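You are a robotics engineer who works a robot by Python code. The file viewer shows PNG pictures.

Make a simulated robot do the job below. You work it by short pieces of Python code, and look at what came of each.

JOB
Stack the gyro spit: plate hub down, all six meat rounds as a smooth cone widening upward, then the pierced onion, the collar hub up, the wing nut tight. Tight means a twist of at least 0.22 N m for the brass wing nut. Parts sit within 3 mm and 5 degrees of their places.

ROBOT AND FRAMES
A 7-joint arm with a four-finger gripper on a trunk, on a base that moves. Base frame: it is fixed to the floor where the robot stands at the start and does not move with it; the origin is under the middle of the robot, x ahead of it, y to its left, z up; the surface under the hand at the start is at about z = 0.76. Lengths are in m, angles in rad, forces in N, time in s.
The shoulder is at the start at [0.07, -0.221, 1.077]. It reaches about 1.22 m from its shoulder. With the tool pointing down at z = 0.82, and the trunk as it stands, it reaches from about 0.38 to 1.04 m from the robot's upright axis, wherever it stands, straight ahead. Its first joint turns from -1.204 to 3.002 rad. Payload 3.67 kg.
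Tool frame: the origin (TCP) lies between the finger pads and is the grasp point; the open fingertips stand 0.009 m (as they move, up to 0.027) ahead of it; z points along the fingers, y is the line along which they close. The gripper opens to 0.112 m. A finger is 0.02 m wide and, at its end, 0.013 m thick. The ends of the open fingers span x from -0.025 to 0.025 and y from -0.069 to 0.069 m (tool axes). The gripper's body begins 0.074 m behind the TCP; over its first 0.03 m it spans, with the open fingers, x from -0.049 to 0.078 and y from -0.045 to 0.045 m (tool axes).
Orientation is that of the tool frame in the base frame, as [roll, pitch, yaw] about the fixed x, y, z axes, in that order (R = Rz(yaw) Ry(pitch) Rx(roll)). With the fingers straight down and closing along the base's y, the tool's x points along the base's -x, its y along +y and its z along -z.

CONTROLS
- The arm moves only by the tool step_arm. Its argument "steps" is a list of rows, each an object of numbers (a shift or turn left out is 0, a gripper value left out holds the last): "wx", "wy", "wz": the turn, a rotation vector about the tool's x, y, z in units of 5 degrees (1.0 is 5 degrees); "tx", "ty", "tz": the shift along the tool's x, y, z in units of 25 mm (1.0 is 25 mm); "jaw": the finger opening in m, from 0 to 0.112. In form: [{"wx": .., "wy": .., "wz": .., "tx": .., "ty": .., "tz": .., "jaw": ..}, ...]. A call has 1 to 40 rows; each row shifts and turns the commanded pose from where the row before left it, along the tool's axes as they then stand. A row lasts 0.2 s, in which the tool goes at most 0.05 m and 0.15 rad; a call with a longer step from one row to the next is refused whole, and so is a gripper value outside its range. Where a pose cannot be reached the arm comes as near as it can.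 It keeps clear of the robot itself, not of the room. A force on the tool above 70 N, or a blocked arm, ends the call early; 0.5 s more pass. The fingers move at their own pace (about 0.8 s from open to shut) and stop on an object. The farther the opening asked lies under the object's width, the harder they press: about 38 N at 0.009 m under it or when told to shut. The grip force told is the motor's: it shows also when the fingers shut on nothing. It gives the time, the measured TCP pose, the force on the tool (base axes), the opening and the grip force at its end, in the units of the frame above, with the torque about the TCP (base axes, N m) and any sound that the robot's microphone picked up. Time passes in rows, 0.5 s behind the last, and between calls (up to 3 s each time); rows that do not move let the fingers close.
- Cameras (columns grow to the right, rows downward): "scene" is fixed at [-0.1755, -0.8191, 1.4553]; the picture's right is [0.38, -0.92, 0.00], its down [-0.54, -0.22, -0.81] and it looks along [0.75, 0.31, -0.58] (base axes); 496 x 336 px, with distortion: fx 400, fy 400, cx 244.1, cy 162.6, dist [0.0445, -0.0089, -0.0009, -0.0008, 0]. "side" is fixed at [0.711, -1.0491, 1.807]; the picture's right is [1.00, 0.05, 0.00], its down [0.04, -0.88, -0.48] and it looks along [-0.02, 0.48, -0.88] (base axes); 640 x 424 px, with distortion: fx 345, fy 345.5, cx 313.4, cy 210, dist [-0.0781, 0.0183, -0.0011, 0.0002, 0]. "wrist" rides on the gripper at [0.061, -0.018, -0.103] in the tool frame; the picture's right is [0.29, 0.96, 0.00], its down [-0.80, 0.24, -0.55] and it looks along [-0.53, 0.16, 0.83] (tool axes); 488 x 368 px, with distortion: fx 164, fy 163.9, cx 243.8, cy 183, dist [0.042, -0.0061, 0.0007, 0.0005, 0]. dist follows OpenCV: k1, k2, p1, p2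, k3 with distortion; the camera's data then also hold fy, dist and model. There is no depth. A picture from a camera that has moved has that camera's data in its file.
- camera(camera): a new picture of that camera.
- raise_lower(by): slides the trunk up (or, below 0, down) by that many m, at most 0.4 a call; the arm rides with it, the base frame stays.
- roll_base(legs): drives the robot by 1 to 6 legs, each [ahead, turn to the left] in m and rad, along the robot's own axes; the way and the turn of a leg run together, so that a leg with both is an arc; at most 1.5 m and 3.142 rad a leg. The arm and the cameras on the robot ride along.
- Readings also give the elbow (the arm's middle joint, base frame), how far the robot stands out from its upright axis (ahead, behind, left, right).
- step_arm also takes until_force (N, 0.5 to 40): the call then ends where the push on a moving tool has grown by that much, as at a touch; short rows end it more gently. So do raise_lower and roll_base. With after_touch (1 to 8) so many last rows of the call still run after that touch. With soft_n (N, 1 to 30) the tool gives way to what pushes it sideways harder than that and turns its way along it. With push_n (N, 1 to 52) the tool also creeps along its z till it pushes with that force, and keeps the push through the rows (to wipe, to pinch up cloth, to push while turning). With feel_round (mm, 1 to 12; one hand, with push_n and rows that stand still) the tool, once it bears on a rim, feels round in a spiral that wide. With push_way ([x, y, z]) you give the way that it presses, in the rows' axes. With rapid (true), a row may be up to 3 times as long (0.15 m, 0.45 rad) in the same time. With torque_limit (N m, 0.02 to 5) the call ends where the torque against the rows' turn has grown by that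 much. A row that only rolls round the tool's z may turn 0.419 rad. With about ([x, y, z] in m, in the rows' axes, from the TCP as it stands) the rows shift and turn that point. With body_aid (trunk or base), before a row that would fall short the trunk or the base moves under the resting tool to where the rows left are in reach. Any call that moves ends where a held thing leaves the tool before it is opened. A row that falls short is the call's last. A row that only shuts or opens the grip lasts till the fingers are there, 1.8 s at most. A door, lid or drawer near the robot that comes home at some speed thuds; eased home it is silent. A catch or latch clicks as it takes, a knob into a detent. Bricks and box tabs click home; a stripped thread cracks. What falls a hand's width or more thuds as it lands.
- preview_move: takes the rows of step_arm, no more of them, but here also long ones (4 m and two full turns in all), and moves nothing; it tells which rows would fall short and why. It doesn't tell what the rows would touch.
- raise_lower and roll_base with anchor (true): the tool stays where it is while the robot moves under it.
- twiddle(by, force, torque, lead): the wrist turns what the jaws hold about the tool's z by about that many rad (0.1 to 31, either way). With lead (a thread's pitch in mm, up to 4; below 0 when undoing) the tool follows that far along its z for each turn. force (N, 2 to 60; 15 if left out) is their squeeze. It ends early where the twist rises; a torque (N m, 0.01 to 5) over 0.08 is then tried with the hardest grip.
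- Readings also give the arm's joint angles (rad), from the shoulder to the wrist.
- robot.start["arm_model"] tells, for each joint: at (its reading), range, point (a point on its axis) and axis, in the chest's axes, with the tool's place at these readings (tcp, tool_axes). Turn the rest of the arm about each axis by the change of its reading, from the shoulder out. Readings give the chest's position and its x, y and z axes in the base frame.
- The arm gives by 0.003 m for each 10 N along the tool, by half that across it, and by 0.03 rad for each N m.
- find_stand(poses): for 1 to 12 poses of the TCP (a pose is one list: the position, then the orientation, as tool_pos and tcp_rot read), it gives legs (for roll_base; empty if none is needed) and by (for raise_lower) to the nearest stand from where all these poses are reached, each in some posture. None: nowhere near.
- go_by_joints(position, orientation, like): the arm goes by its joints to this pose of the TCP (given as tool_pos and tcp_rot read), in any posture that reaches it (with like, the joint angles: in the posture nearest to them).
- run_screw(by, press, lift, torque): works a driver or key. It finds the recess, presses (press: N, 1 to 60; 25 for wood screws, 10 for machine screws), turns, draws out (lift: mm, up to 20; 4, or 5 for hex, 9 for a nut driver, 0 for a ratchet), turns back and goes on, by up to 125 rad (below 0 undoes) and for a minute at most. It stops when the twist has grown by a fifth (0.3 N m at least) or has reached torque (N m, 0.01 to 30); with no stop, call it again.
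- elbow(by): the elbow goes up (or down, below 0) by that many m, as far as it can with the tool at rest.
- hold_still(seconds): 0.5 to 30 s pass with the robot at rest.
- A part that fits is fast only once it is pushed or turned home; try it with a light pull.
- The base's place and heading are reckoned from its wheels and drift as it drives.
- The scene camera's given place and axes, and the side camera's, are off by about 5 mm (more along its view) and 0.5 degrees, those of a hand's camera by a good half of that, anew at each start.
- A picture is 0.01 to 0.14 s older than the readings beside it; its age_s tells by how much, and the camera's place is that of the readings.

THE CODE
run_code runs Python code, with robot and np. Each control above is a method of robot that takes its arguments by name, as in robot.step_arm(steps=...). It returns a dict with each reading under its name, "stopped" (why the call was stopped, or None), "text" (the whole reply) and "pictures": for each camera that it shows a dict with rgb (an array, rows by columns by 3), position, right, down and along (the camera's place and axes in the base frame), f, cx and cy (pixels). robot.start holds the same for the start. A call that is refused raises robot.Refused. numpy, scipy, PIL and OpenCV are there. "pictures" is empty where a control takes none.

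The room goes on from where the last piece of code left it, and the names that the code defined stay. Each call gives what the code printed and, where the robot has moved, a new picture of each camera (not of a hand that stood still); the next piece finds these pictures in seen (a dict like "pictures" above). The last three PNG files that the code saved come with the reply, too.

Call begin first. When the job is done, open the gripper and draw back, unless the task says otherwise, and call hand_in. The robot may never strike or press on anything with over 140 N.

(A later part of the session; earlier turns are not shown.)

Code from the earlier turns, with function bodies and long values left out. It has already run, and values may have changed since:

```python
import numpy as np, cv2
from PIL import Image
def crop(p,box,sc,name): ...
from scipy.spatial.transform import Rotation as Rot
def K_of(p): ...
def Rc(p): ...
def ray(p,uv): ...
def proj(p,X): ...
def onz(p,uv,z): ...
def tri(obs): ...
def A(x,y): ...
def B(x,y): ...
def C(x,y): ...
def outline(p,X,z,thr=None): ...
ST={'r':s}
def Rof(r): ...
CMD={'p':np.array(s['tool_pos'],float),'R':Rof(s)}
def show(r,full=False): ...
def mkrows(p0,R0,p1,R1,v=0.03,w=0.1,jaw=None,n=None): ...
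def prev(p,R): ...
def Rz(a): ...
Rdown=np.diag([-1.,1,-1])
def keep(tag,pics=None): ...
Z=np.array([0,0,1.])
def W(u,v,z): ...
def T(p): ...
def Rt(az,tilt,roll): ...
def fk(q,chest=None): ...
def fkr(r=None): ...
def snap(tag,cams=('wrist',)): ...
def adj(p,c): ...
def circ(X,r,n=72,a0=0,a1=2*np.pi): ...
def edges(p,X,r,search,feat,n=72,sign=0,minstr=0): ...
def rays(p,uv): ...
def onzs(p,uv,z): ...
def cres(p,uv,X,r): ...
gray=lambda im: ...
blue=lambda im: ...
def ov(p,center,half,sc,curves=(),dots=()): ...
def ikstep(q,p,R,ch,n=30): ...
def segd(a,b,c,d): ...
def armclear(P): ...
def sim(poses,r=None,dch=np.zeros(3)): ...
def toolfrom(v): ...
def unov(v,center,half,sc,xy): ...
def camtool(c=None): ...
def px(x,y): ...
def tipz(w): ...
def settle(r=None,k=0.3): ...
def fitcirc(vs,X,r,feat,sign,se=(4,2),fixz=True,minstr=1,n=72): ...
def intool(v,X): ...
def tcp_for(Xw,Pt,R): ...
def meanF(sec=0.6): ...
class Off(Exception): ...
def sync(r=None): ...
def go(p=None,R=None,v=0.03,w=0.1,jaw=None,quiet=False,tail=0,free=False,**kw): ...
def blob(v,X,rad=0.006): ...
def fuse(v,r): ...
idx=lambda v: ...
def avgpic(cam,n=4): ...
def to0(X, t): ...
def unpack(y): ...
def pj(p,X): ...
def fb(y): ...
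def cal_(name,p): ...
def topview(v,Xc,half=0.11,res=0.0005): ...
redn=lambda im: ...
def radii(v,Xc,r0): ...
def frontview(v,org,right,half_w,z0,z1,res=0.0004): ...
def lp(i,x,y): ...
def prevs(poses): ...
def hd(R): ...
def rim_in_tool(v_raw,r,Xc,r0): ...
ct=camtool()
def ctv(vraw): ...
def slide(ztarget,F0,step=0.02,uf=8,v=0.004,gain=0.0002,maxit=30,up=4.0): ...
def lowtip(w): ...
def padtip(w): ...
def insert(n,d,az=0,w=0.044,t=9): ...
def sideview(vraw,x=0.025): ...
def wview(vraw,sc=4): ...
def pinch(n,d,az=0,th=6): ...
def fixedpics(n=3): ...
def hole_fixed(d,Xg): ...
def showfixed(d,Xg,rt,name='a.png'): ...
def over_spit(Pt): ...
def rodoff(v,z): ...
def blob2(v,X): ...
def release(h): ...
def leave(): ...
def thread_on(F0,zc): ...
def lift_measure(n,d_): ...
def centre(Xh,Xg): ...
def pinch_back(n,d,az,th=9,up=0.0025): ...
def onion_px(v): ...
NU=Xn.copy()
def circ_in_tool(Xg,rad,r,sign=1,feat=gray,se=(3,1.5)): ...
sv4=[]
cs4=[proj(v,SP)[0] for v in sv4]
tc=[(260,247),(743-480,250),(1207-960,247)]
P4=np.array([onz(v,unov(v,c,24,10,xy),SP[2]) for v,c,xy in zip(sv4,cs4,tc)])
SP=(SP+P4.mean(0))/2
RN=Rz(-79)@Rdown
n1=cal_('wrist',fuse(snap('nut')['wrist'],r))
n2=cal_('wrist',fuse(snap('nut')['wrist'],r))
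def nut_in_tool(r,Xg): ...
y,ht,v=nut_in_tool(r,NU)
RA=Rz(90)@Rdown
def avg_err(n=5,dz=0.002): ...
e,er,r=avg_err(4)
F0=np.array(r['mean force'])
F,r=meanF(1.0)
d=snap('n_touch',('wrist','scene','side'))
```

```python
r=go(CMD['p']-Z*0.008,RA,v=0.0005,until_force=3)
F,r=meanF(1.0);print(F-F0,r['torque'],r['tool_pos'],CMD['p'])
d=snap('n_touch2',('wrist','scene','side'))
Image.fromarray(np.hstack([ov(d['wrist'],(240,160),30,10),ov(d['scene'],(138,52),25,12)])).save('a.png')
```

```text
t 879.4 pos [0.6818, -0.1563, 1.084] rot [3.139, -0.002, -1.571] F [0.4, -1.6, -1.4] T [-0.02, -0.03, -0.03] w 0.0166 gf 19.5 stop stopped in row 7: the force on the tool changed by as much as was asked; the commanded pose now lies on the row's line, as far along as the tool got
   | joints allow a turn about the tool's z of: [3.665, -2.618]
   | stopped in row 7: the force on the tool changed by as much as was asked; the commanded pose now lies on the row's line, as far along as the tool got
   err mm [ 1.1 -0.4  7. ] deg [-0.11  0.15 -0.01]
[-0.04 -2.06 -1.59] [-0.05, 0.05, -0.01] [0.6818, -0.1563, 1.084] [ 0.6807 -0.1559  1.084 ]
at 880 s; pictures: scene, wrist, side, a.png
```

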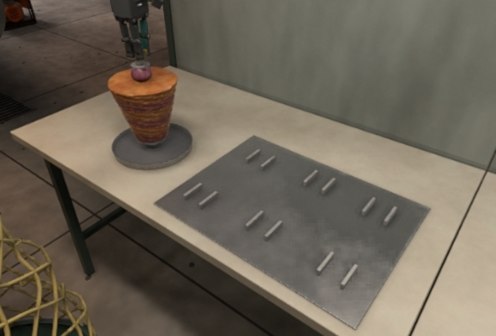

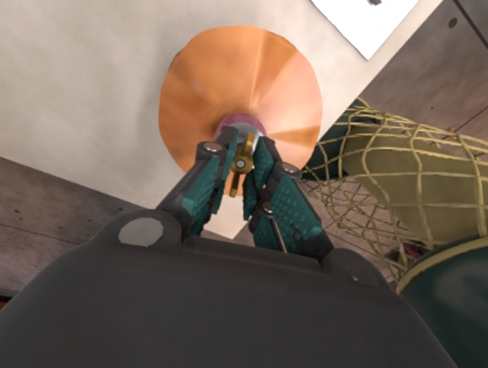

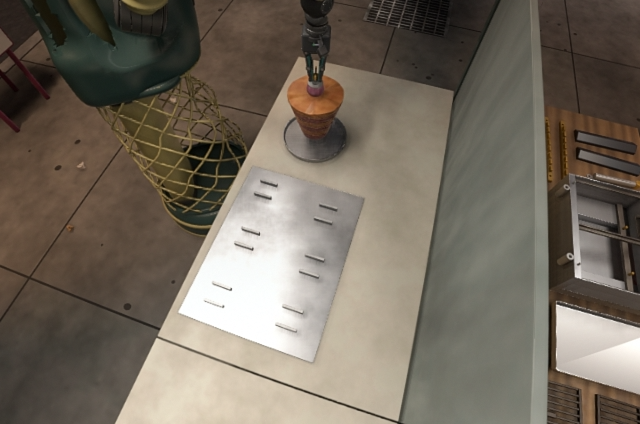

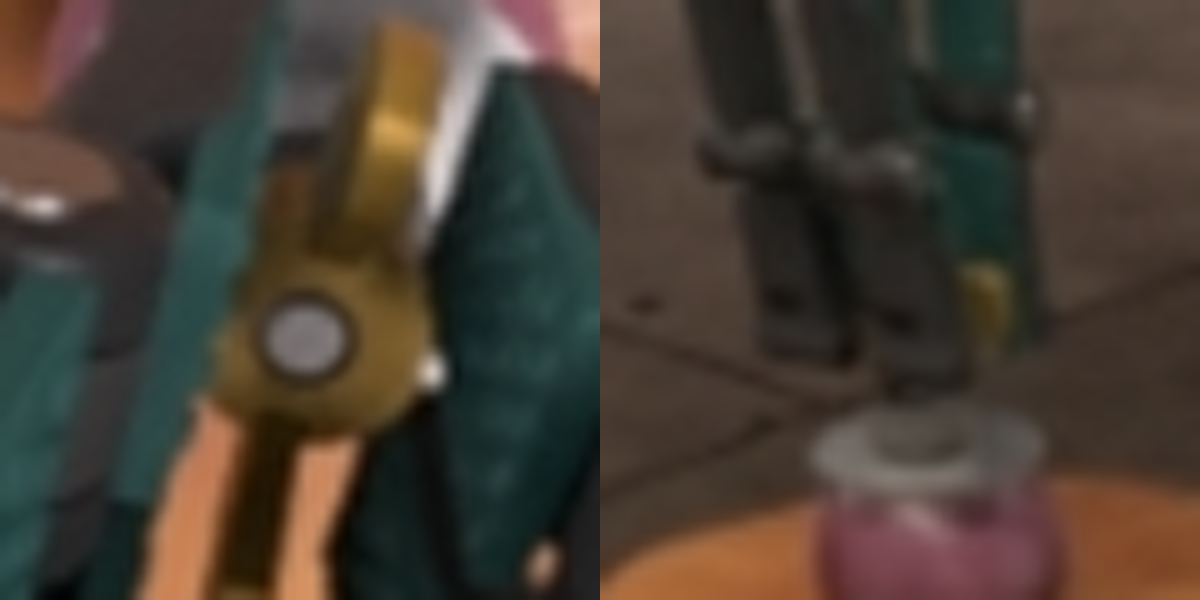

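```python
PITCH=0.00125
def yaw_now(): return np.degrees(np.arctan2(-CMD['R'][1,0],-CMD['R'][0,0]))
def turn(deg,w=0.1,tl=0.15,follow=True,fz=1.0,verbose=True):
    """clockwise (seen from above) by deg, following the lead"""
    R0=CMD['R'].copy();p0=CMD['p'].copy();R=Rz(-deg)@R0;p=p0-Z*PITCH*deg/360
    rows=mkrows(p0,R0,p,R,0.01,w)
    r=robot.step_arm(steps=rows,torque_limit=tl);ST['r']=r;st=r['stopped']
    if st or 'short' in r['text']:
        show(r);dy=Rot.from_matrix(Rof(r)@R0.T).as_rotvec()[2];CMD['R']=Rz(np.degrees(dy))@R0;CMD['p']=p0+Z*PITCH*dy/2/np.pi
    else: CMD['R']=R;CMD['p']=p
    r1=r;F,r=meanF(0.5);dF=F-F0
    extra=[l for l in (r1['text']+'\n'+r['text']).split('\n') if 'sound' in l or 'heard' in l or 'crack' in l or 'click' in l]
    if verbose: print('yaw %.0f z %.4f cmd %.4f'%(yaw_now(),r['tool_pos'][2],CMD['p'][2]),'dF',dF.round(1),'Tz',r1['torque'][2],r['torque'][2],'w',r['width'],'STOP' if st else '',extra)
    if follow and not st:
        c=np.r_[np.where(np.abs(dF[:2])>1.2,dF[:2]*0.0001,0),(dF[2]-fz)*0.00022 if abs(dF[2]-fz)>1.2 else 0]
        if np.any(c): go(CMD['p']+np.clip(c,-0.0008,0.0008),quiet=True)
    return st,r
r=go(CMD['p']+[0,-0.0002,-0.0009],tail=4);print(np.array(r['mean force'])-F0)
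for i in range(4):
    st,r=turn(45,w=0.08)
    if st:break
d=snap('n_turn1',('wrist','scene','side'))
Image.fromarray(np.hstack([ov(d['wrist'],(240,160),30,10),ov(d['scene'],(138,52),25,12)])).save('a.png')
```

```text
t 881.5 pos [0.6818, -0.1563, 1.084] rot [3.137, -0.002, -1.571] F [0.8, -1.7, 2.2] T [-0.06, 0.01, -0.04] w 0.0166 gf 19.5 stop None
   | mean force: [0.48, -2.52, 1.39]
   | joints allow a turn about the tool's z of: [3.665, -2.618]
   err mm [ 1.1 -0.2  0.9] deg [-0.11  0.26 -0.01]
[ 0.21 -2.58  1.73]
yaw 45 z 1.0838 cmd 1.0829 dF [-1.5  1.3  1. ] Tz 0.03 0.02 w 0.0166  []
yaw -0 z 1.0837 cmd 1.0828 dF [ 0.9 -1.5  1.7] Tz 0.04 -0.01 w 0.0166  []
yaw -45 z 1.0835 cmd 1.0826 dF [ 0.8 -2.7  1.5] Tz 0.01 0.04 w 0.0166  []
yaw -90 z 1.0819 cmd 1.0825 dF [ 1.2  1.5 -2.1] Tz 0.07 0.01 w 0.0166  []
at 894 s; pictures: scene, wrist, side, a.png
```

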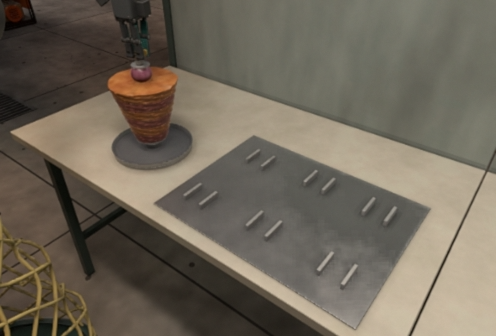

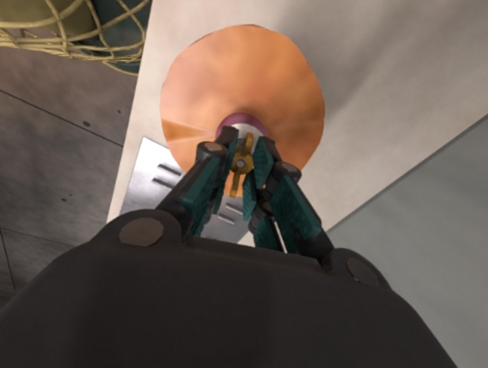

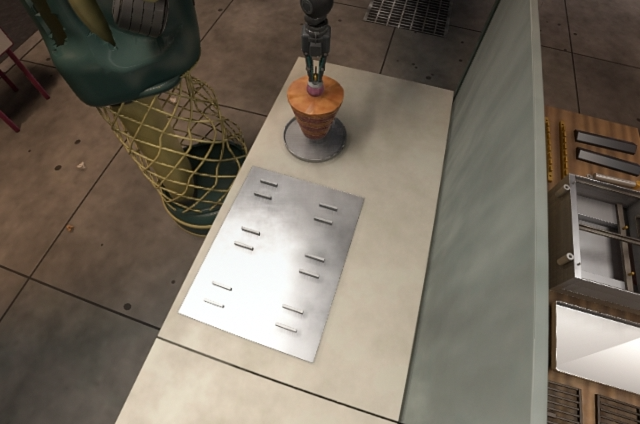

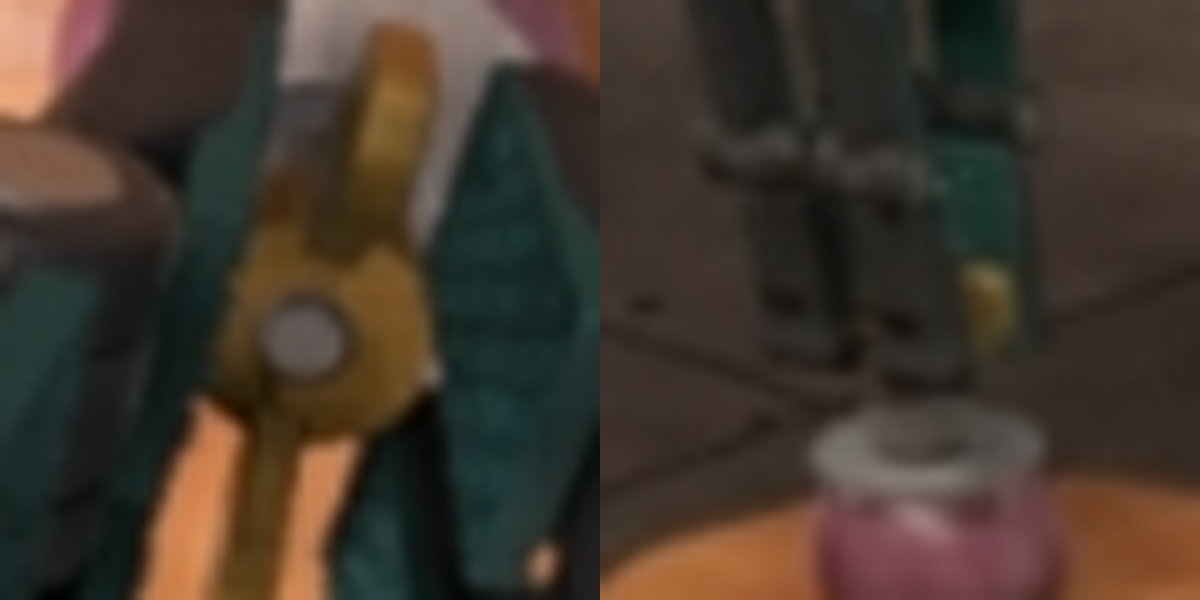

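```python
F,r=meanF(0.6);print(F-F0)
r=go(CMD['p']+Z*0.0014,v=0.0007,tail=4);pull=np.array(r['mean force'])-F0;print(pull)
r=go(CMD['p']-Z*0.0012,v=0.0007,tail=4,quiet=True);print(np.array(r['mean force'])-F0)
```

```text
[ 0.12 -1.61  1.17]
t 896.1 pos [0.6802, -0.1562, 1.0819] rot [-3.137, 0.0, 1.576] F [-0.4, -2.9, -2.0] T [0.01, -0.05, 0.02] w 0.0166 gf 19.9 stop None
   | mean force: [-0.01, -2.13, -2.06]
   | joints allow a turn about the tool's z of: [0.524, -5.76]
   err mm [-0.4  0.1 -1.3] deg [-0.    0.26  0.3 ]
[-0.28 -2.19 -1.72]
[1.33 1.31 0.98]
at 897 s; pictures: scene, wrist, side
```

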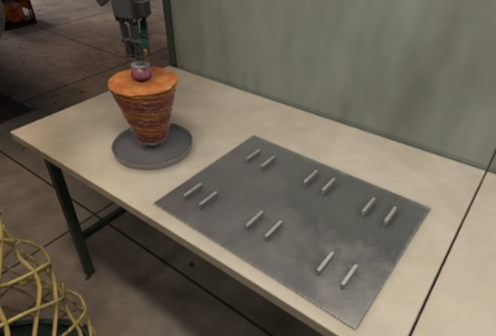

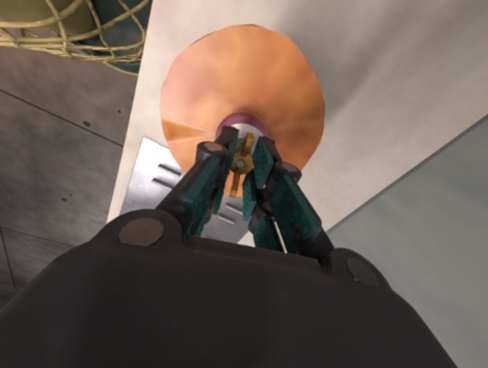

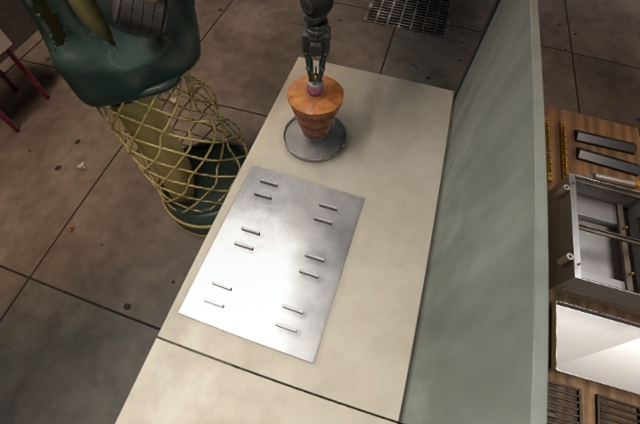

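```python
def regrip(j=0.012):
    go(jaw=0.068,tail=3,quiet=True)
    r=go(None,Rz(180-1e-3)@CMD['R'],w=0.14,tail=1,quiet=True)
    go(jaw=0.026,tail=3,quiet=True)
    a=snap('regrip')['wrist']
    r=go(jaw=j,tail=4,quiet=True);dF=np.array(r['mean force'])-F0
    print('regrip: yaw %.0f'%yaw_now(),'w',r['width'],'gf',r['grasp_force'],'dF',dF.round(1),'Tz',r['torque'][2]);return a,r
pics=[];st=None;turned=180
for k in range(4):
    a,r=regrip();pics.append(a)
    if not 0.0155<r['width']<0.0185:break
    for i in range(2):
        st,r=turn(90,w=0.08,tl=0.13)
        if st:break
        turned+=90
    if st:break
print(turned)
d=snap('n_turn2',('wrist','scene','side'));pics.append(d['wrist'])
Image.fromarray(np.hstack([ov(a,(240,160),30,5) for a in pics])).save('a.png')
```

```text
regrip: yaw 90 w 0.0167 gf 17.1 dF [-0.8  0.1  0.7] Tz 0.01
yaw -0 z 1.0813 cmd 1.0817 dF [-1.5  2.4  0.7] Tz 0.01 0.01 w 0.0167  []
yaw -90 z 1.0810 cmd 1.0814 dF [-0.3 -2.5  0.4] Tz 0.05 0.01 w 0.0167  []
regrip: yaw 90 w 0.0171 gf 16.9 dF [-0.6  0.1  0.3] Tz 0.01
yaw -0 z 1.0834 cmd 1.0811 dF [ 0.5 -2.7  1.7] Tz 0.06 0.02 w 0.0167  []
yaw -90 z 1.0826 cmd 1.0807 dF [1.6 2.6 1.2] Tz 0.01 0.02 w 0.0167  []
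regrip: yaw 90 w 0.0166 gf 16.3 dF [ 0.8 -0.2  0.2] Tz 0.05
yaw -0 z 1.0828 cmd 1.0804 dF [-0.2 -2.3  0.2] Tz 0.04 0.01 w 0.0166  []
yaw -90 z 1.0826 cmd 1.0801 dF [ 1.2  2.6 -0.2] Tz 0.04 0.03 w 0.0166  []
regrip: yaw 90 w 0.0169 gf 17.2 dF [ 0.2 -0.7  1. ] Tz 0.01
yaw -0 z 1.0819 cmd 1.0798 dF [ 0.3 -2.3  1.8] Tz 0.02 0.0 w 0.0169  []
yaw -90 z 1.0822 cmd 1.0795 dF [-2.1  0.8  0.1] Tz 0.05 0.0 w 0.0169  []
900
at 975 s; pictures: scene, wrist, side, a.png
```

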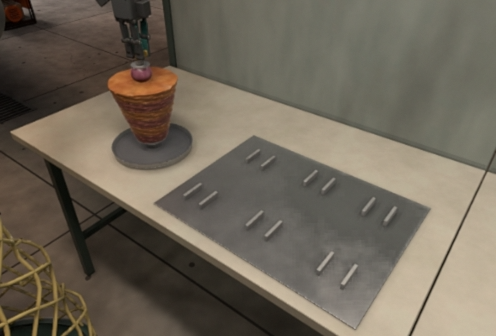

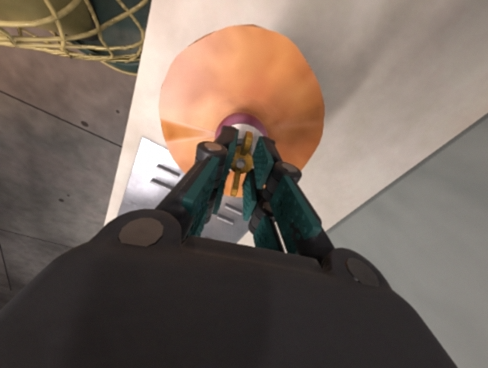

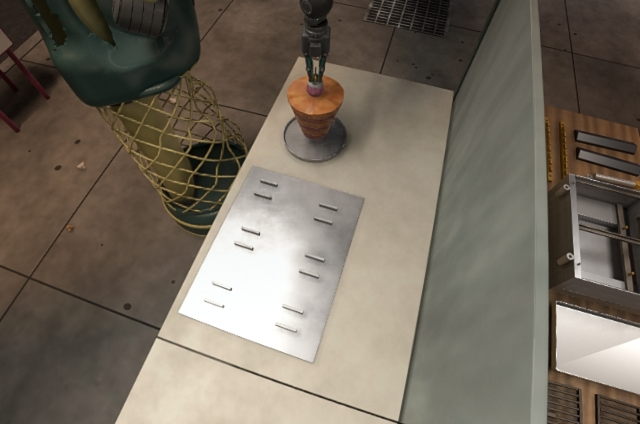

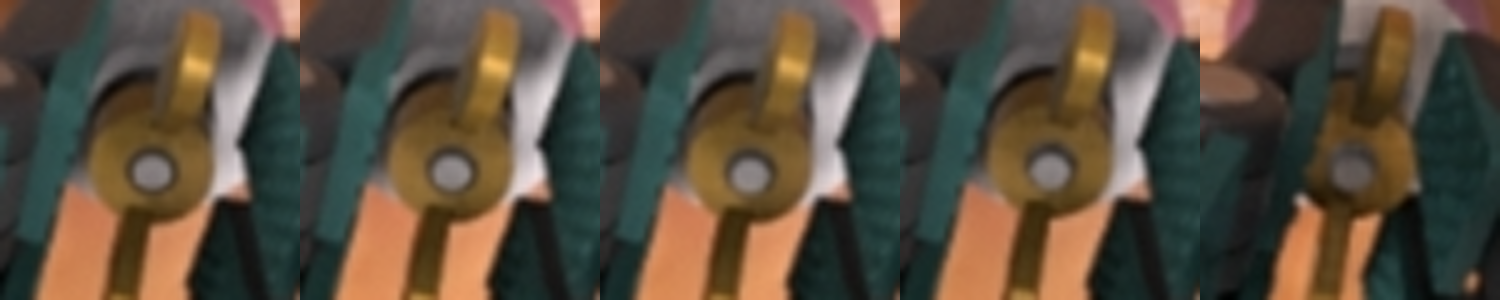

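```python
def regrip(j=0.012,dz=0.0):
    go(jaw=0.068,tail=3,quiet=True)
    r=go(None,Rz(180-1e-3)@CMD['R'],w=0.14,tail=1,quiet=True)
    if dz: go(CMD['p']-Z*dz,tail=1,quiet=True)
    r=go(jaw=0.026,tail=3,quiet=True)
    a=snap('regrip')['wrist'];print('   open z',r['tool_pos'],toolfrom(a)[0],r['mean force'])
    r=go(jaw=j,tail=4,quiet=True);dF=np.array(r['mean force'])-F0
    print('regrip: yaw %.0f'%yaw_now(),'w',r['width'],'gf',r['grasp_force'],'dF',dF.round(1),'Tz',r['torque'][2]);return a,r
pics=[pics[0]]
for k,dz in enumerate([0.002,0.0006,0.0006]):
    a,r=regrip(dz=dz);pics.append(a)
    if not 0.0155<r['width']<0.0185:break
    for i in range(3):
        st,r=turn(60,w=0.05,tl=0.13)
        if st:break
        turned+=60
    if st:break
print(turned)
d=snap('n_turn3',('wrist','scene','side'));pics.append(d['wrist'])
Image.fromarray(np.hstack([ov(a,(240,160),30,5) for a in pics])).save('a.png')
Image.fromarray(ov(avgpic('scene',3),(139,58),25,14)).save('b.png')
```

```text
open z [0.6797, -0.1562, 1.0797] [ 0.6811 -0.1562  1.0801] [0.11, 0.0, 0.02]
regrip: yaw 90 w 0.017 gf 17.1 dF [1.1 0.1 0.7] Tz 0.06
yaw 30 z 1.0802 cmd 1.0773 dF [-2.1  1.3  0.2] Tz 0.02 -0.01 w 0.017  []
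yaw -30 z 1.0800 cmd 1.0771 dF [-0.9  2.3  0.1] Tz 0.05 -0.01 w 0.0169  []
yaw -90 z 1.0799 cmd 1.0769 dF [-1.1  0.7  0.1] Tz 0.05 0.06 w 0.0169  []
   open z [0.6803, -0.1563, 1.0794] [ 0.6817 -0.1561  1.0796] [-0.05, 0.19, 0.06]
regrip: yaw 90 w 0.0173 gf 17.2 dF [ 1.3 -0.7  0.5] Tz 0.03
yaw 30 z 1.0797 cmd 1.0761 dF [ 2.7 -0.6  0.7] Tz 0.06 0.04 w 0.0166  []
yaw -30 z 1.0795 cmd 1.0759 dF [ 0.1 -2.2  0.4] Tz 0.0 0.02 w 0.0166  []
yaw -90 z 1.0793 cmd 1.0756 dF [ 0.  -2.6  0.4] Tz 0.05 -0.04 w 0.0166  []
   open z [0.6801, -0.156, 1.0799] [ 0.6806 -0.155   1.0788] [-0.15, -0.05, -0.08]
regrip: yaw 90 w 0.0168 gf 16.1 dF [0.3 0.4 0.8] Tz 0.01
yaw 30 z 1.0788 cmd 1.0748 dF [-1.3  1.   0.8] Tz 0.04 0.0 w 0.0168  []
yaw -30 z 1.0786 cmd 1.0746 dF [1.9 2.7 1.3] Tz 0.03 0.02 w 0.0168  []
yaw -90 z 1.0786 cmd 1.0744 dF [-1.6  1.3  0.2] Tz 0.08 0.01 w 0.0168  []
1440
at 1053 s; pictures: scene, wrist, side, a.png, b.png
```

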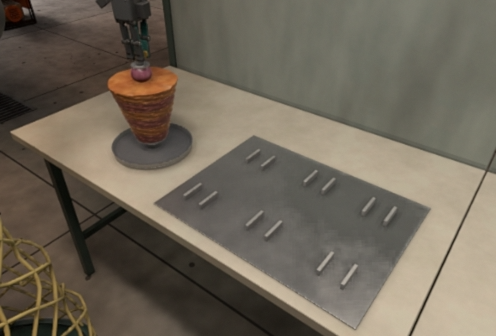

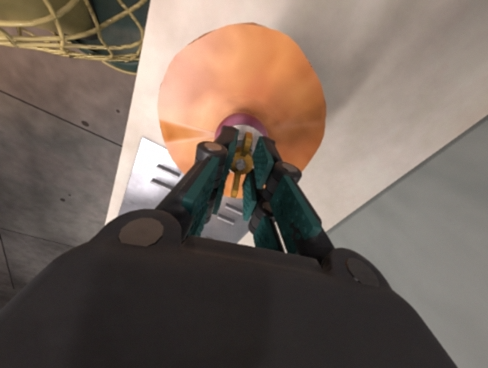

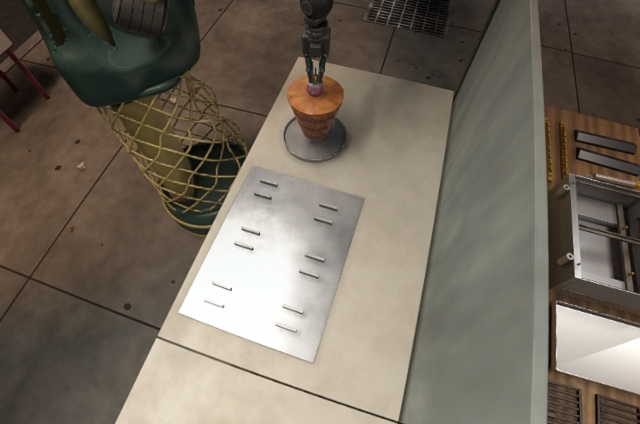

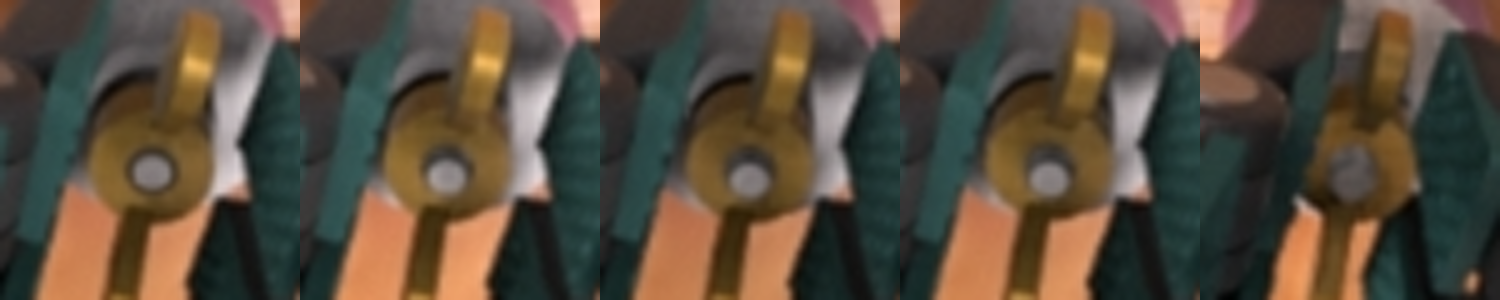

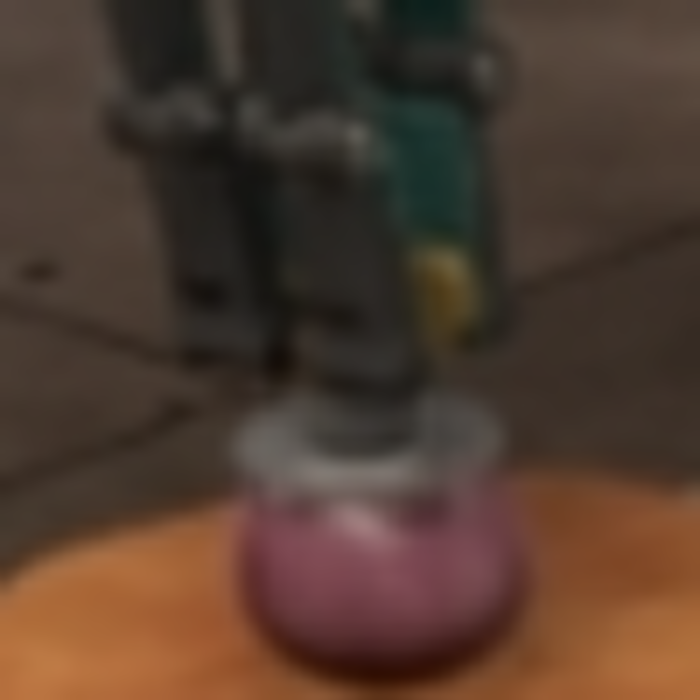

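```python
CMD['p'][2]=1.0788;pics=[]
for k,dz in enumerate([0.0015,0.0006,0.0006,0.0]):
    a,r=regrip(dz=dz);pics.append(a)
    if not 0.0155<r['width']<0.0185:break
    for i in range(4):
        st,r=turn(45,w=0.03,tl=0.13)
        if st or abs(r['torque'][2])>0.12:st=st or 'torque';break
        turned+=45
    if st:break
print(turned,st)
d=snap('n_turn4',('wrist','scene','side'));pics.append(d['wrist'])
Image.fromarray(np.hstack([ov(a,(240,160),30,5) for a in pics])).save('a.png')
```

```text
open z [0.6806, -0.1558, 1.0777] [ 0.6812 -0.1571  1.077 ] [0.1, -0.06, 0.11]
regrip: yaw 90 w 0.0169 gf 15.5 dF [ 1.2 -0.1  1.1] Tz 0.04
t 1069.2 pos [0.6811, -0.1555, 1.0775] rot [3.139, 0.006, -2.029] F [-0.9, 0.4, 0.7] T [-0.01, -0.03, -0.07] w 0.0174 gf 15.5 stop stopped in row 18: the torque grew by the amount asked; the commanded pose is now the measured one
   | joints allow a turn about the tool's z of: [3.316, -3.142]
   | stopped in row 18: the torque grew by the amount asked; the commanded pose is now the measured one
yaw 64 z 1.0775 cmd 1.0772 dF [-1.7  1.4  1. ] Tz -0.07 -0.04 w 0.0174 STOP []
1440 stopped in row 18: the torque grew by the amount asked; the commanded pose is now the measured one
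at 1070 s; pictures: scene, wrist, side, a.png
```

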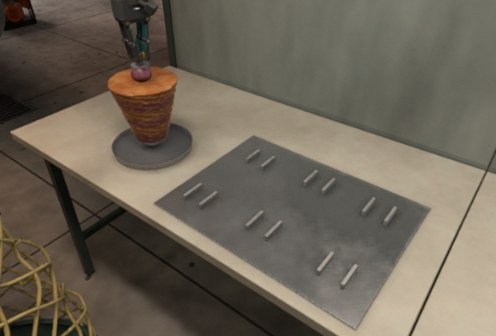

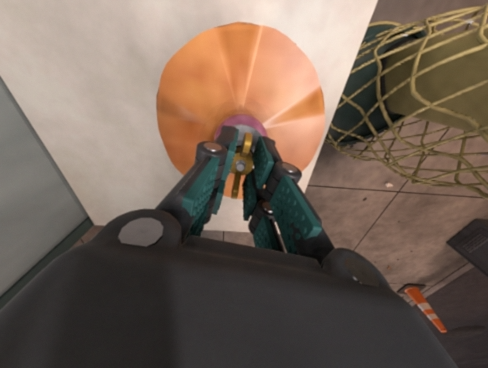

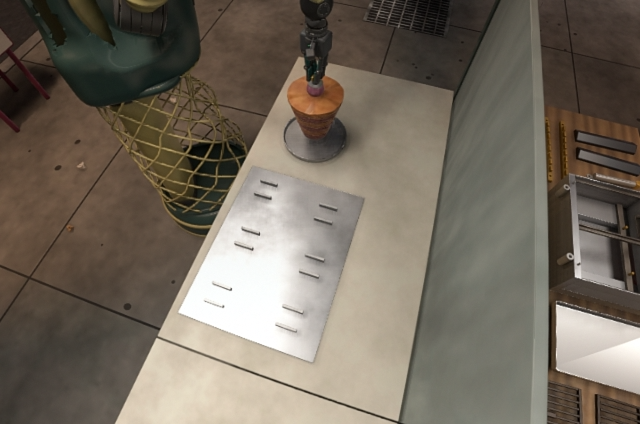

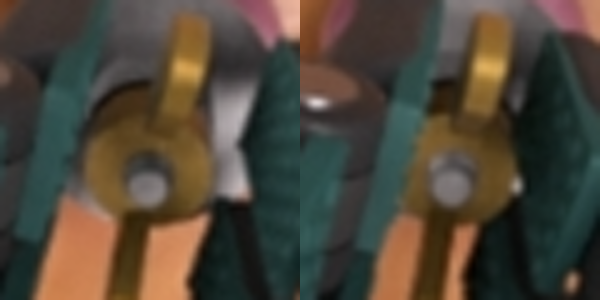

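```python
def tz(n=6):
    a=[];txt=''
    for i in range(n):
        r=robot.hold_still(seconds=0.5);ST['r']=r;a.append(r['torque'][2]);txt+=r['text']+'\n'
    return np.mean(a),r,txt
known=('time_s','tool_pos','tcp_rot','force','mean force','torque','width','grasp_force','joint','elbow','trunk travel','robot x','stands out','chest')
def odd(t): return [l for l in t.split('\n') if l and not l.startswith(known)]
r=go(jaw=0.008,tail=4)
t_,r,_=tz();print('start',t_)
tight=[]
for i in range(14):
    r1=go(None,Rz(-1.5)@CMD['R'],w=0.009,quiet=True)
    t_,r,txt=tz(4);tight.append((yaw_now(),t_))
    print('yaw cmd %.1f meas %.1f Tz end %.2f mean %.3f'%(yaw_now(),np.degrees(np.arctan2(-Rof(r)[1,0],-Rof(r)[0,0])),r1['torque'][2],t_),'w',r['width'],'gf',r['grasp_force'],np.array(r['mean force']).round(1),odd(r1['text']+'\n'+txt))
    if t_>0.17:break
d=snap('n_t1');Image.fromarray(ov(d['wrist'],(240,160),30,10)).save('a.png')
```

```text
t 1070.8 pos [0.6811, -0.1555, 1.0775] rot [3.14, 0.006, -2.025] F [-0.9, 1.9, 1.4] T [0.03, 0.02, 0.06] w 0.0168 gf 38.0 stop None
   | mean force: [-1.11, 1.24, 0.53]
   | joints allow a turn about the tool's z of: [3.316, -3.142]
   err mm [0.6 0.7 0.3] deg [ 0.35 -0.07  0.23]
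start 0.05666666666666667
yaw cmd 62.2 meas 62.9 Tz end 0.16 mean 0.087 w 0.0168 gf 37.8 [-1.2  1.9  1. ] []
yaw cmd 60.7 meas 61.3 Tz end 0.16 mean 0.075 w 0.0168 gf 37.9 [-0.1 -2.  -0.1] []
yaw cmd 59.2 meas 59.9 Tz end 0.20 mean 0.078 w 0.0168 gf 37.6 [-0.2 -2.1  0.2] []
yaw cmd 57.7 meas 58.2 Tz end 0.19 mean 0.115 w 0.0168 gf 38.5 [-1.8  1.5  0.2] []
yaw cmd 56.2 meas 56.8 Tz end 0.23 mean 0.080 w 0.0168 gf 37.5 [-1.4  1.9 -0.3] []
yaw cmd 54.7 meas 55.4 Tz end 0.23 mean 0.092 w 0.0168 gf 38.0 [-1.8  1.8 -0. ] []
yaw cmd 53.2 meas 53.7 Tz end 0.18 mean 0.083 w 0.0168 gf 37.6 [-1.8  1.2  3.2] []
yaw cmd 51.7 meas 52.1 Tz end 0.25 mean 0.080 w 0.0168 gf 38.2 [-1.1  1.4  0.5] []
yaw cmd 50.2 meas 50.7 Tz end 0.25 mean 0.090 w 0.0168 gf 37.1 [-1.2  1.6  0.7] []
yaw cmd 48.7 meas 49.3 Tz end 0.22 mean 0.085 w 0.0168 gf 37.5 [-1.2  1.8  0.3] []
yaw cmd 47.2 meas 47.7 Tz end 0.22 mean 0.100 w 0.0168 gf 37.7 [-1.8  1.8 -0.2] []
yaw cmd 45.7 meas 46.3 Tz end 0.23 mean 0.130 w 0.0168 gf 37.9 [1.  2.7 0.6] []
yaw cmd 44.2 meas 44.7 Tz end 0.19 mean 0.135 w 0.0168 gf 37.6 [1.5 2.9 0.7] []
yaw cmd 42.7 meas 43.4 Tz end 0.22 mean 0.077 w 0.0168 gf 38.1 [-1.6  1.   0.7] []
at 1112 s; pictures: scene, wrist, side, a.png
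```

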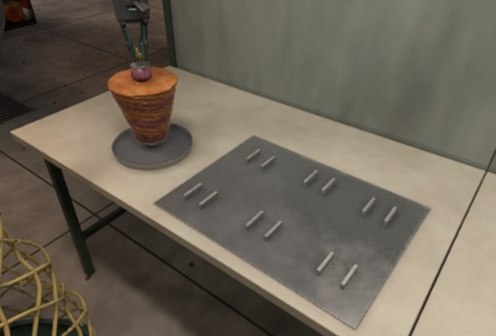

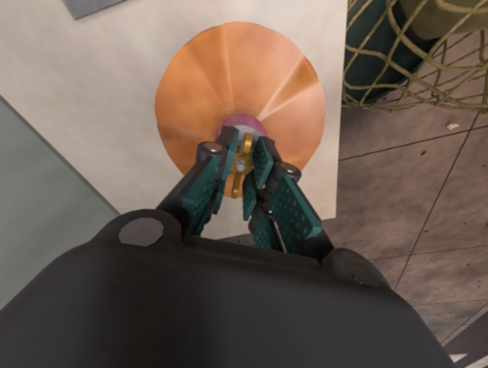

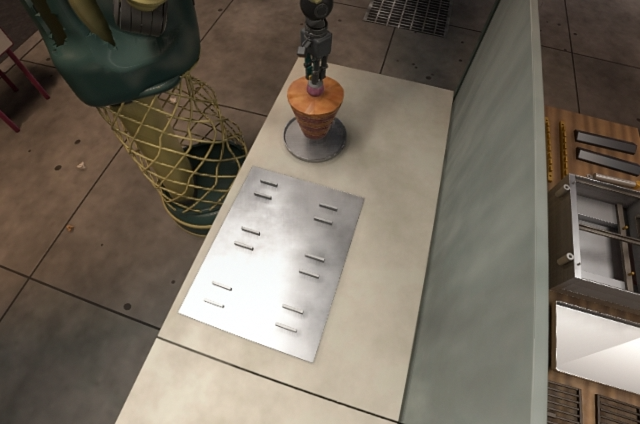

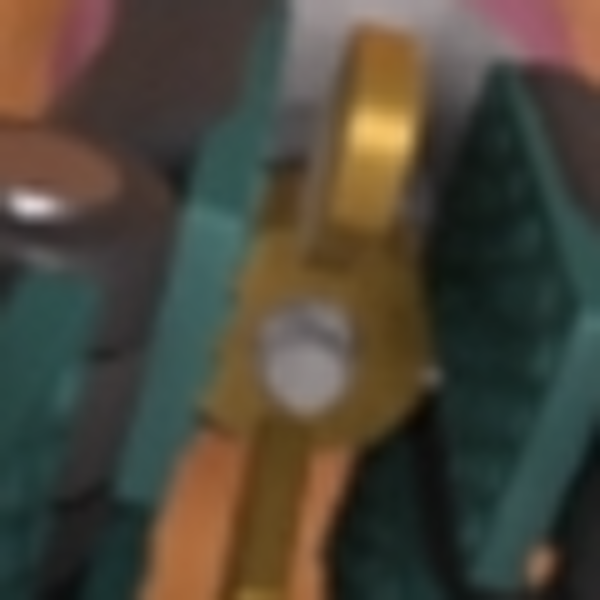

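```python
r=robot.hold_still(seconds=1.0)
print(r['text'])
print(CMD['p'],yaw_now())
```

```text
time_s: 1113.5
tool_pos: [0.6811, -0.1556, 1.0775]
tcp_rot: [3.135, 0.006, -2.384]
force: [-0.4, 0.4, 0.9]
mean force: [-1.3, 1.14, 0.32]
torque: [0.03, -0.01, 0.08]
width: 0.0168
grasp_force: 36.8
joint angles: [2.709, 0.237, -0.218, 2.328, -0.321, -0.354, -0.398]
elbow: [0.4915, -0.2197, 1.7357]
trunk travel left (down, up): [-0.743, 0.097]
robot x, y, heading: [0.0747, -0.0003, 0.356]
stands out: [0.567, 0.28, 0.3, 0.428]
chest position: [0.0748, -0.0001, 1.2954]
chest axes: [[0.9372, 0.3488, -0.0001], [-0.3488, 0.9372, 0.0002], [0.0001, -0.0002, 1.0]]
[ 0.6805 -0.1562  1.0772] 42.747403107309864
at 1113 s; pictures: scene, wrist, side
```

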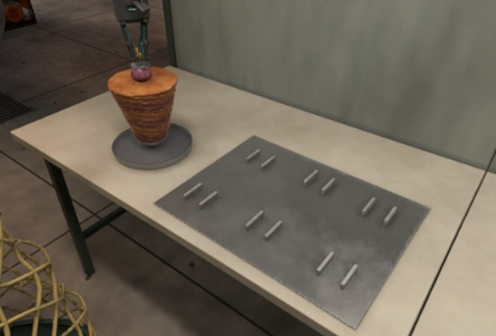

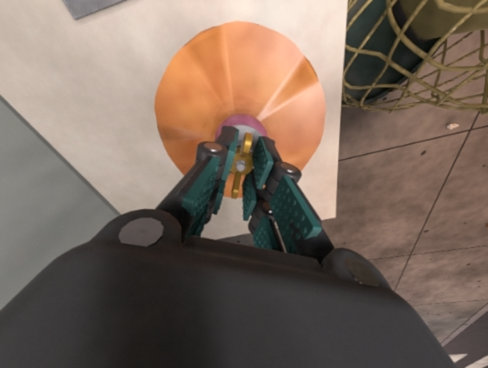

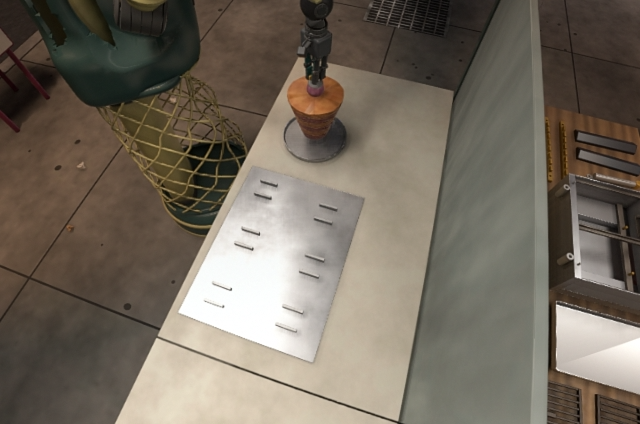

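```python
from PIL import Image
import cv2
def nutcrop(a,half=45,s=5):
    im=a['rgb'][160-half:160+half,242-half:242+half]
    return cv2.resize(im,None,fx=s,fy=s,interpolation=cv2.INTER_CUBIC)
ims=[nutcrop(robot.camera(camera='wrist')['pictures']['wrist'])]
def tstep(deg,w=0.03,tl=0.3):
    R0=CMD['R'].copy();p0=CMD['p'].copy();R=Rz(-deg)@R0;p=p0-Z*PITCH*deg/360
    rows=mkrows(p0,R0,p,R,0.01,w)
    r=robot.step_arm(steps=rows,torque_limit=tl);ST['r']=r
    if r['stopped']:
        show(r);dy=Rot.from_matrix(Rof(r)@R0.T).as_rotvec()[2];CMD['R']=Rz(np.degrees(dy))@R0;CMD['p']=p0+Z*PITCH*dy/2/np.pi
    else: CMD['R']=R;CMD['p']=p
    print('yaw %.1f'%yaw_now(),'meas',round(np.degrees(r['tcp_rot'][2])+180,1),'z',r['tool_pos'][2],'F',r['force'],'T',r['torque'],'w',r['width'],[l for l in odd(r['text']) if not l.startswith('mean')])
    return r
for i in range(3):
    r=tstep(4)
    ims.append(nutcrop(r['pictures']['wrist'] if 'wrist' in r['pictures'] else robot.camera(camera='wrist')['pictures']['wrist']))
    if r['stopped'] or r['torque'][2]>0.34: break
Image.fromarray(np.hstack(ims)).save('nut_t.png')
```

```text
yaw 38.7 meas 39.7 z 1.0775 F [-1.6, 0.9, 0.3] T [-0.03, -0.05, 0.25] w 0.0168 []
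yaw 34.7 meas 35.5 z 1.0775 F [2.5, -0.7, 0.6] T [-0.05, -0.03, 0.28] w 0.0168 []
yaw 30.7 meas 31.6 z 1.0774 F [0.8, -2.0, 0.1] T [0.03, 0.01, 0.25] w 0.017 []
at 1116 s; pictures: scene, wrist, side, nut_t.png
```

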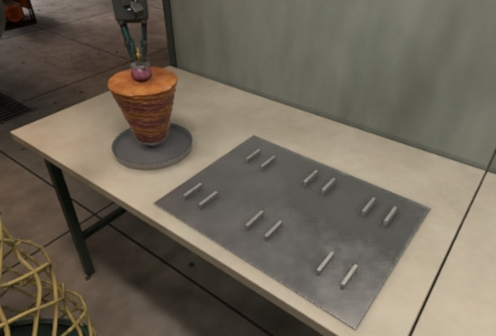

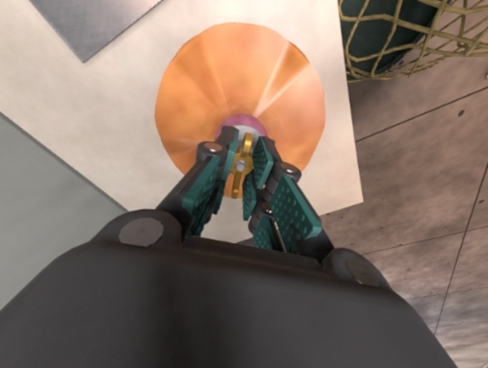

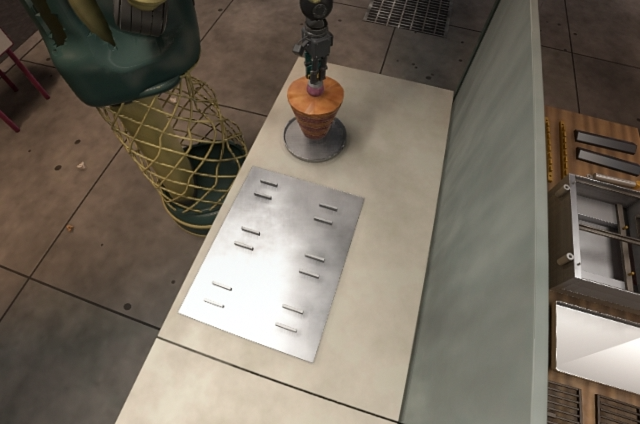

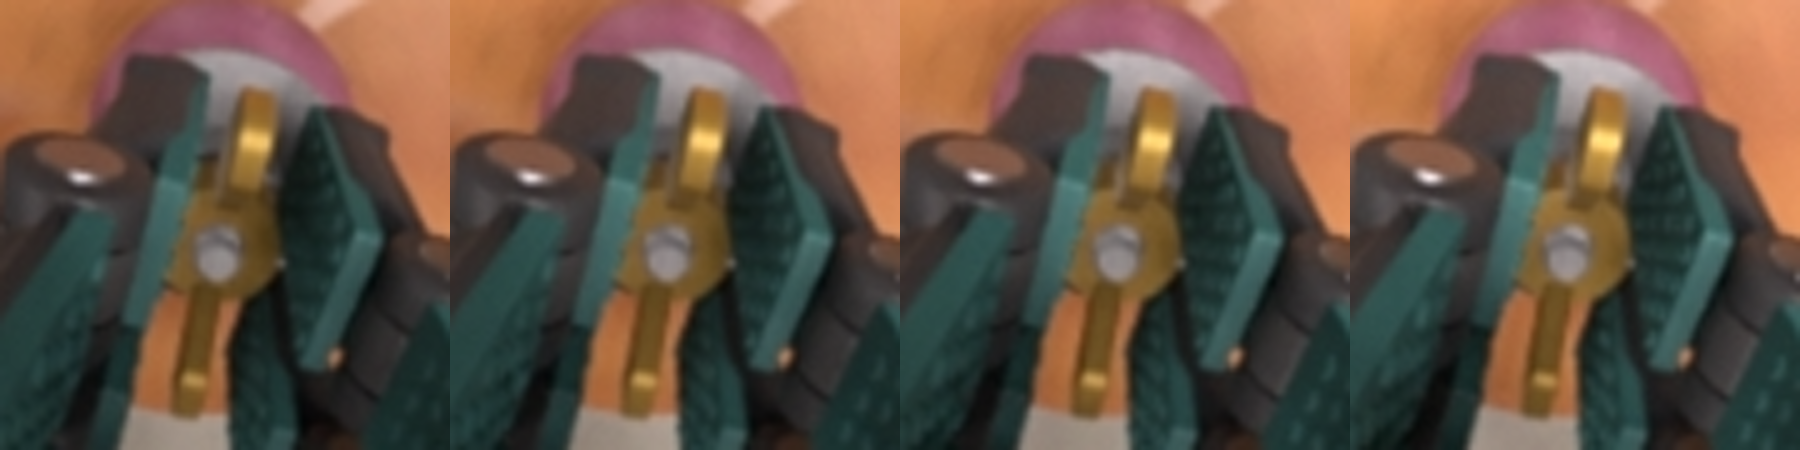

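```python
ims=[];TT=[]
for i in range(6):
    r=tstep(4,tl=0.35)
    TT.append(r['torque'][2])
    ims.append(nutcrop(r['pictures']['wrist'] if 'wrist' in r['pictures'] else robot.camera(camera='wrist')['pictures']['wrist'],s=3))
    if r['stopped'] or np.mean(TT[-2:])>0.345 or [l for l in odd(r['text']) if not l.startswith('mean')]: break
Image.fromarray(np.hstack(ims)).save('nut_t.png')
```

```text
yaw 26.7 meas 27.9 z 1.0774 F [-1.3, 0.4, 0.3] T [-0.03, 0.0, 0.28] w 0.017 []
yaw 22.7 meas 23.6 z 1.0774 F [-0.7, 0.3, 0.4] T [0.04, 0.03, 0.3] w 0.017 []
yaw 18.7 meas 20.0 z 1.0774 F [-0.5, 0.6, 1.0] T [0.0, 0.02, 0.31] w 0.017 []
yaw 14.7 meas 16.0 z 1.0774 F [-0.7, 1.6, 0.2] T [0.01, -0.03, 0.35] w 0.017 []
yaw 10.7 meas 11.8 z 1.0774 F [0.9, -1.8, 0.5] T [0.01, -0.01, 0.33] w 0.017 []
yaw 6.7 meas 8.1 z 1.0774 F [-1.0, 1.4, 0.2] T [0.01, -0.02, 0.33] w 0.017 []
at 1121 s; pictures: scene, wrist, side, nut_t.png
```

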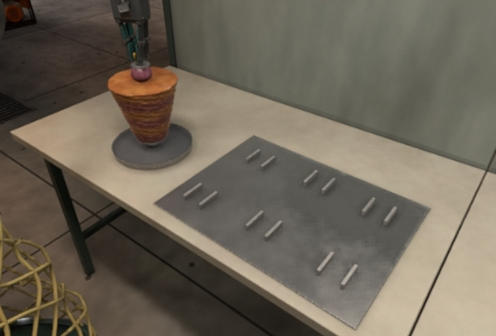

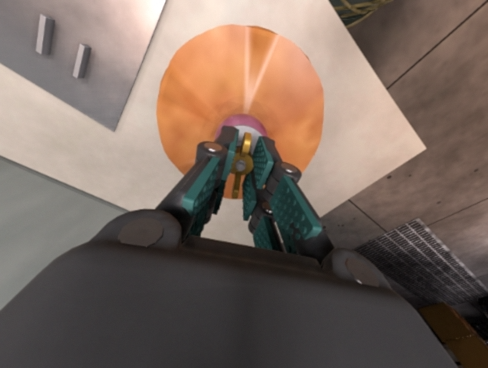

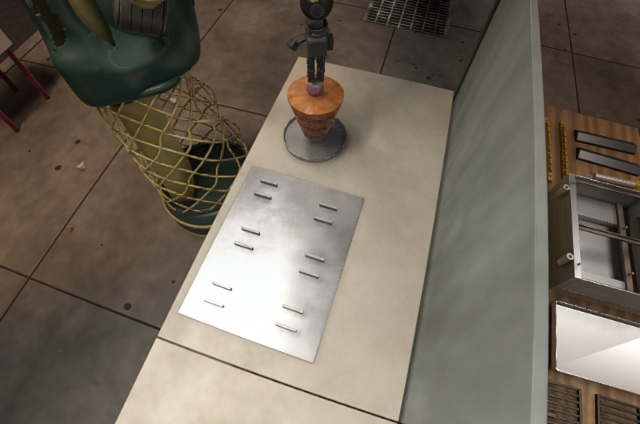

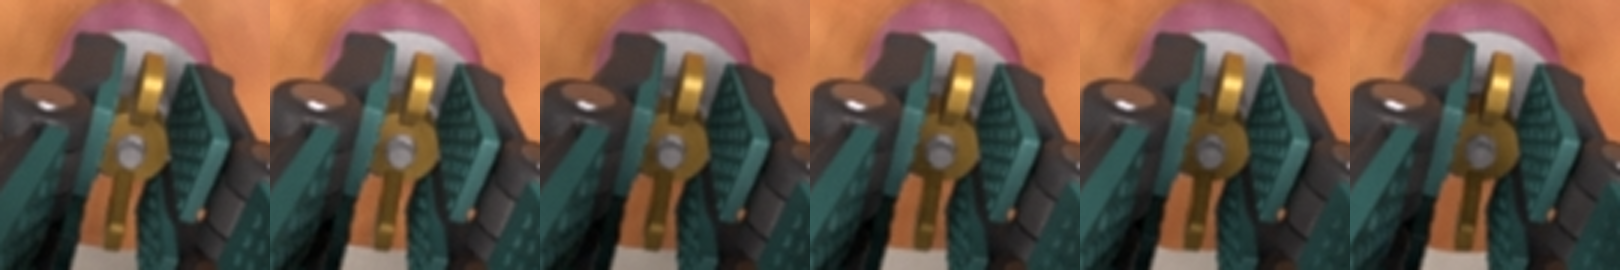

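```python
m,r,txt=tz(4);print('rest Tz',m,[l for l in odd(txt) if not l.startswith('mean')])
a0=robot.camera(camera='wrist')['pictures']['wrist']
r=go(jaw=0.03,tail=4)
r=go(jaw=0.07,tail=4)
m,r,txt=tz(10);print('zero Tz',m,[l for l in odd(txt) if not l.startswith('mean')])
a1=robot.camera(camera='wrist')['pictures']['wrist']
Image.fromarray(np.hstack([nutcrop(a0),nutcrop(a1)])).save('nut_t.png')
```

```text
rest Tz 0.12000000000000001 []
t 1124.5 pos [0.6806, -0.1556, 1.0778] rot [3.136, -0.001, -3.017] F [0.1, 0.3, -0.1] T [-0.01, -0.01, 0.01] w 0.0299 gf 0.0 stop None
   | mean force: [-0.18, 0.27, -0.38]
   | joints allow a turn about the tool's z of: [2.269, -4.014]
   err mm [0.1 0.6 0.7] deg [0.31 0.1  0.39]
t 1126.0 pos [0.6809, -0.156, 1.0775] rot [3.136, -0.001, -3.017] F [-0.9, 0.4, 0.2] T [-0.01, -0.02, 0.0] w 0.07 gf 0.0 stop None
   | mean force: [0.07, -0.02, -0.06]
   | joints allow a turn about the tool's z of: [2.269, -4.014]
   err mm [0.4 0.2 0.4] deg [0.31 0.1  0.39]
zero Tz 0.007000000000000001 []
at 1131 s; pictures: scene, wrist, side, nut_t.png
```

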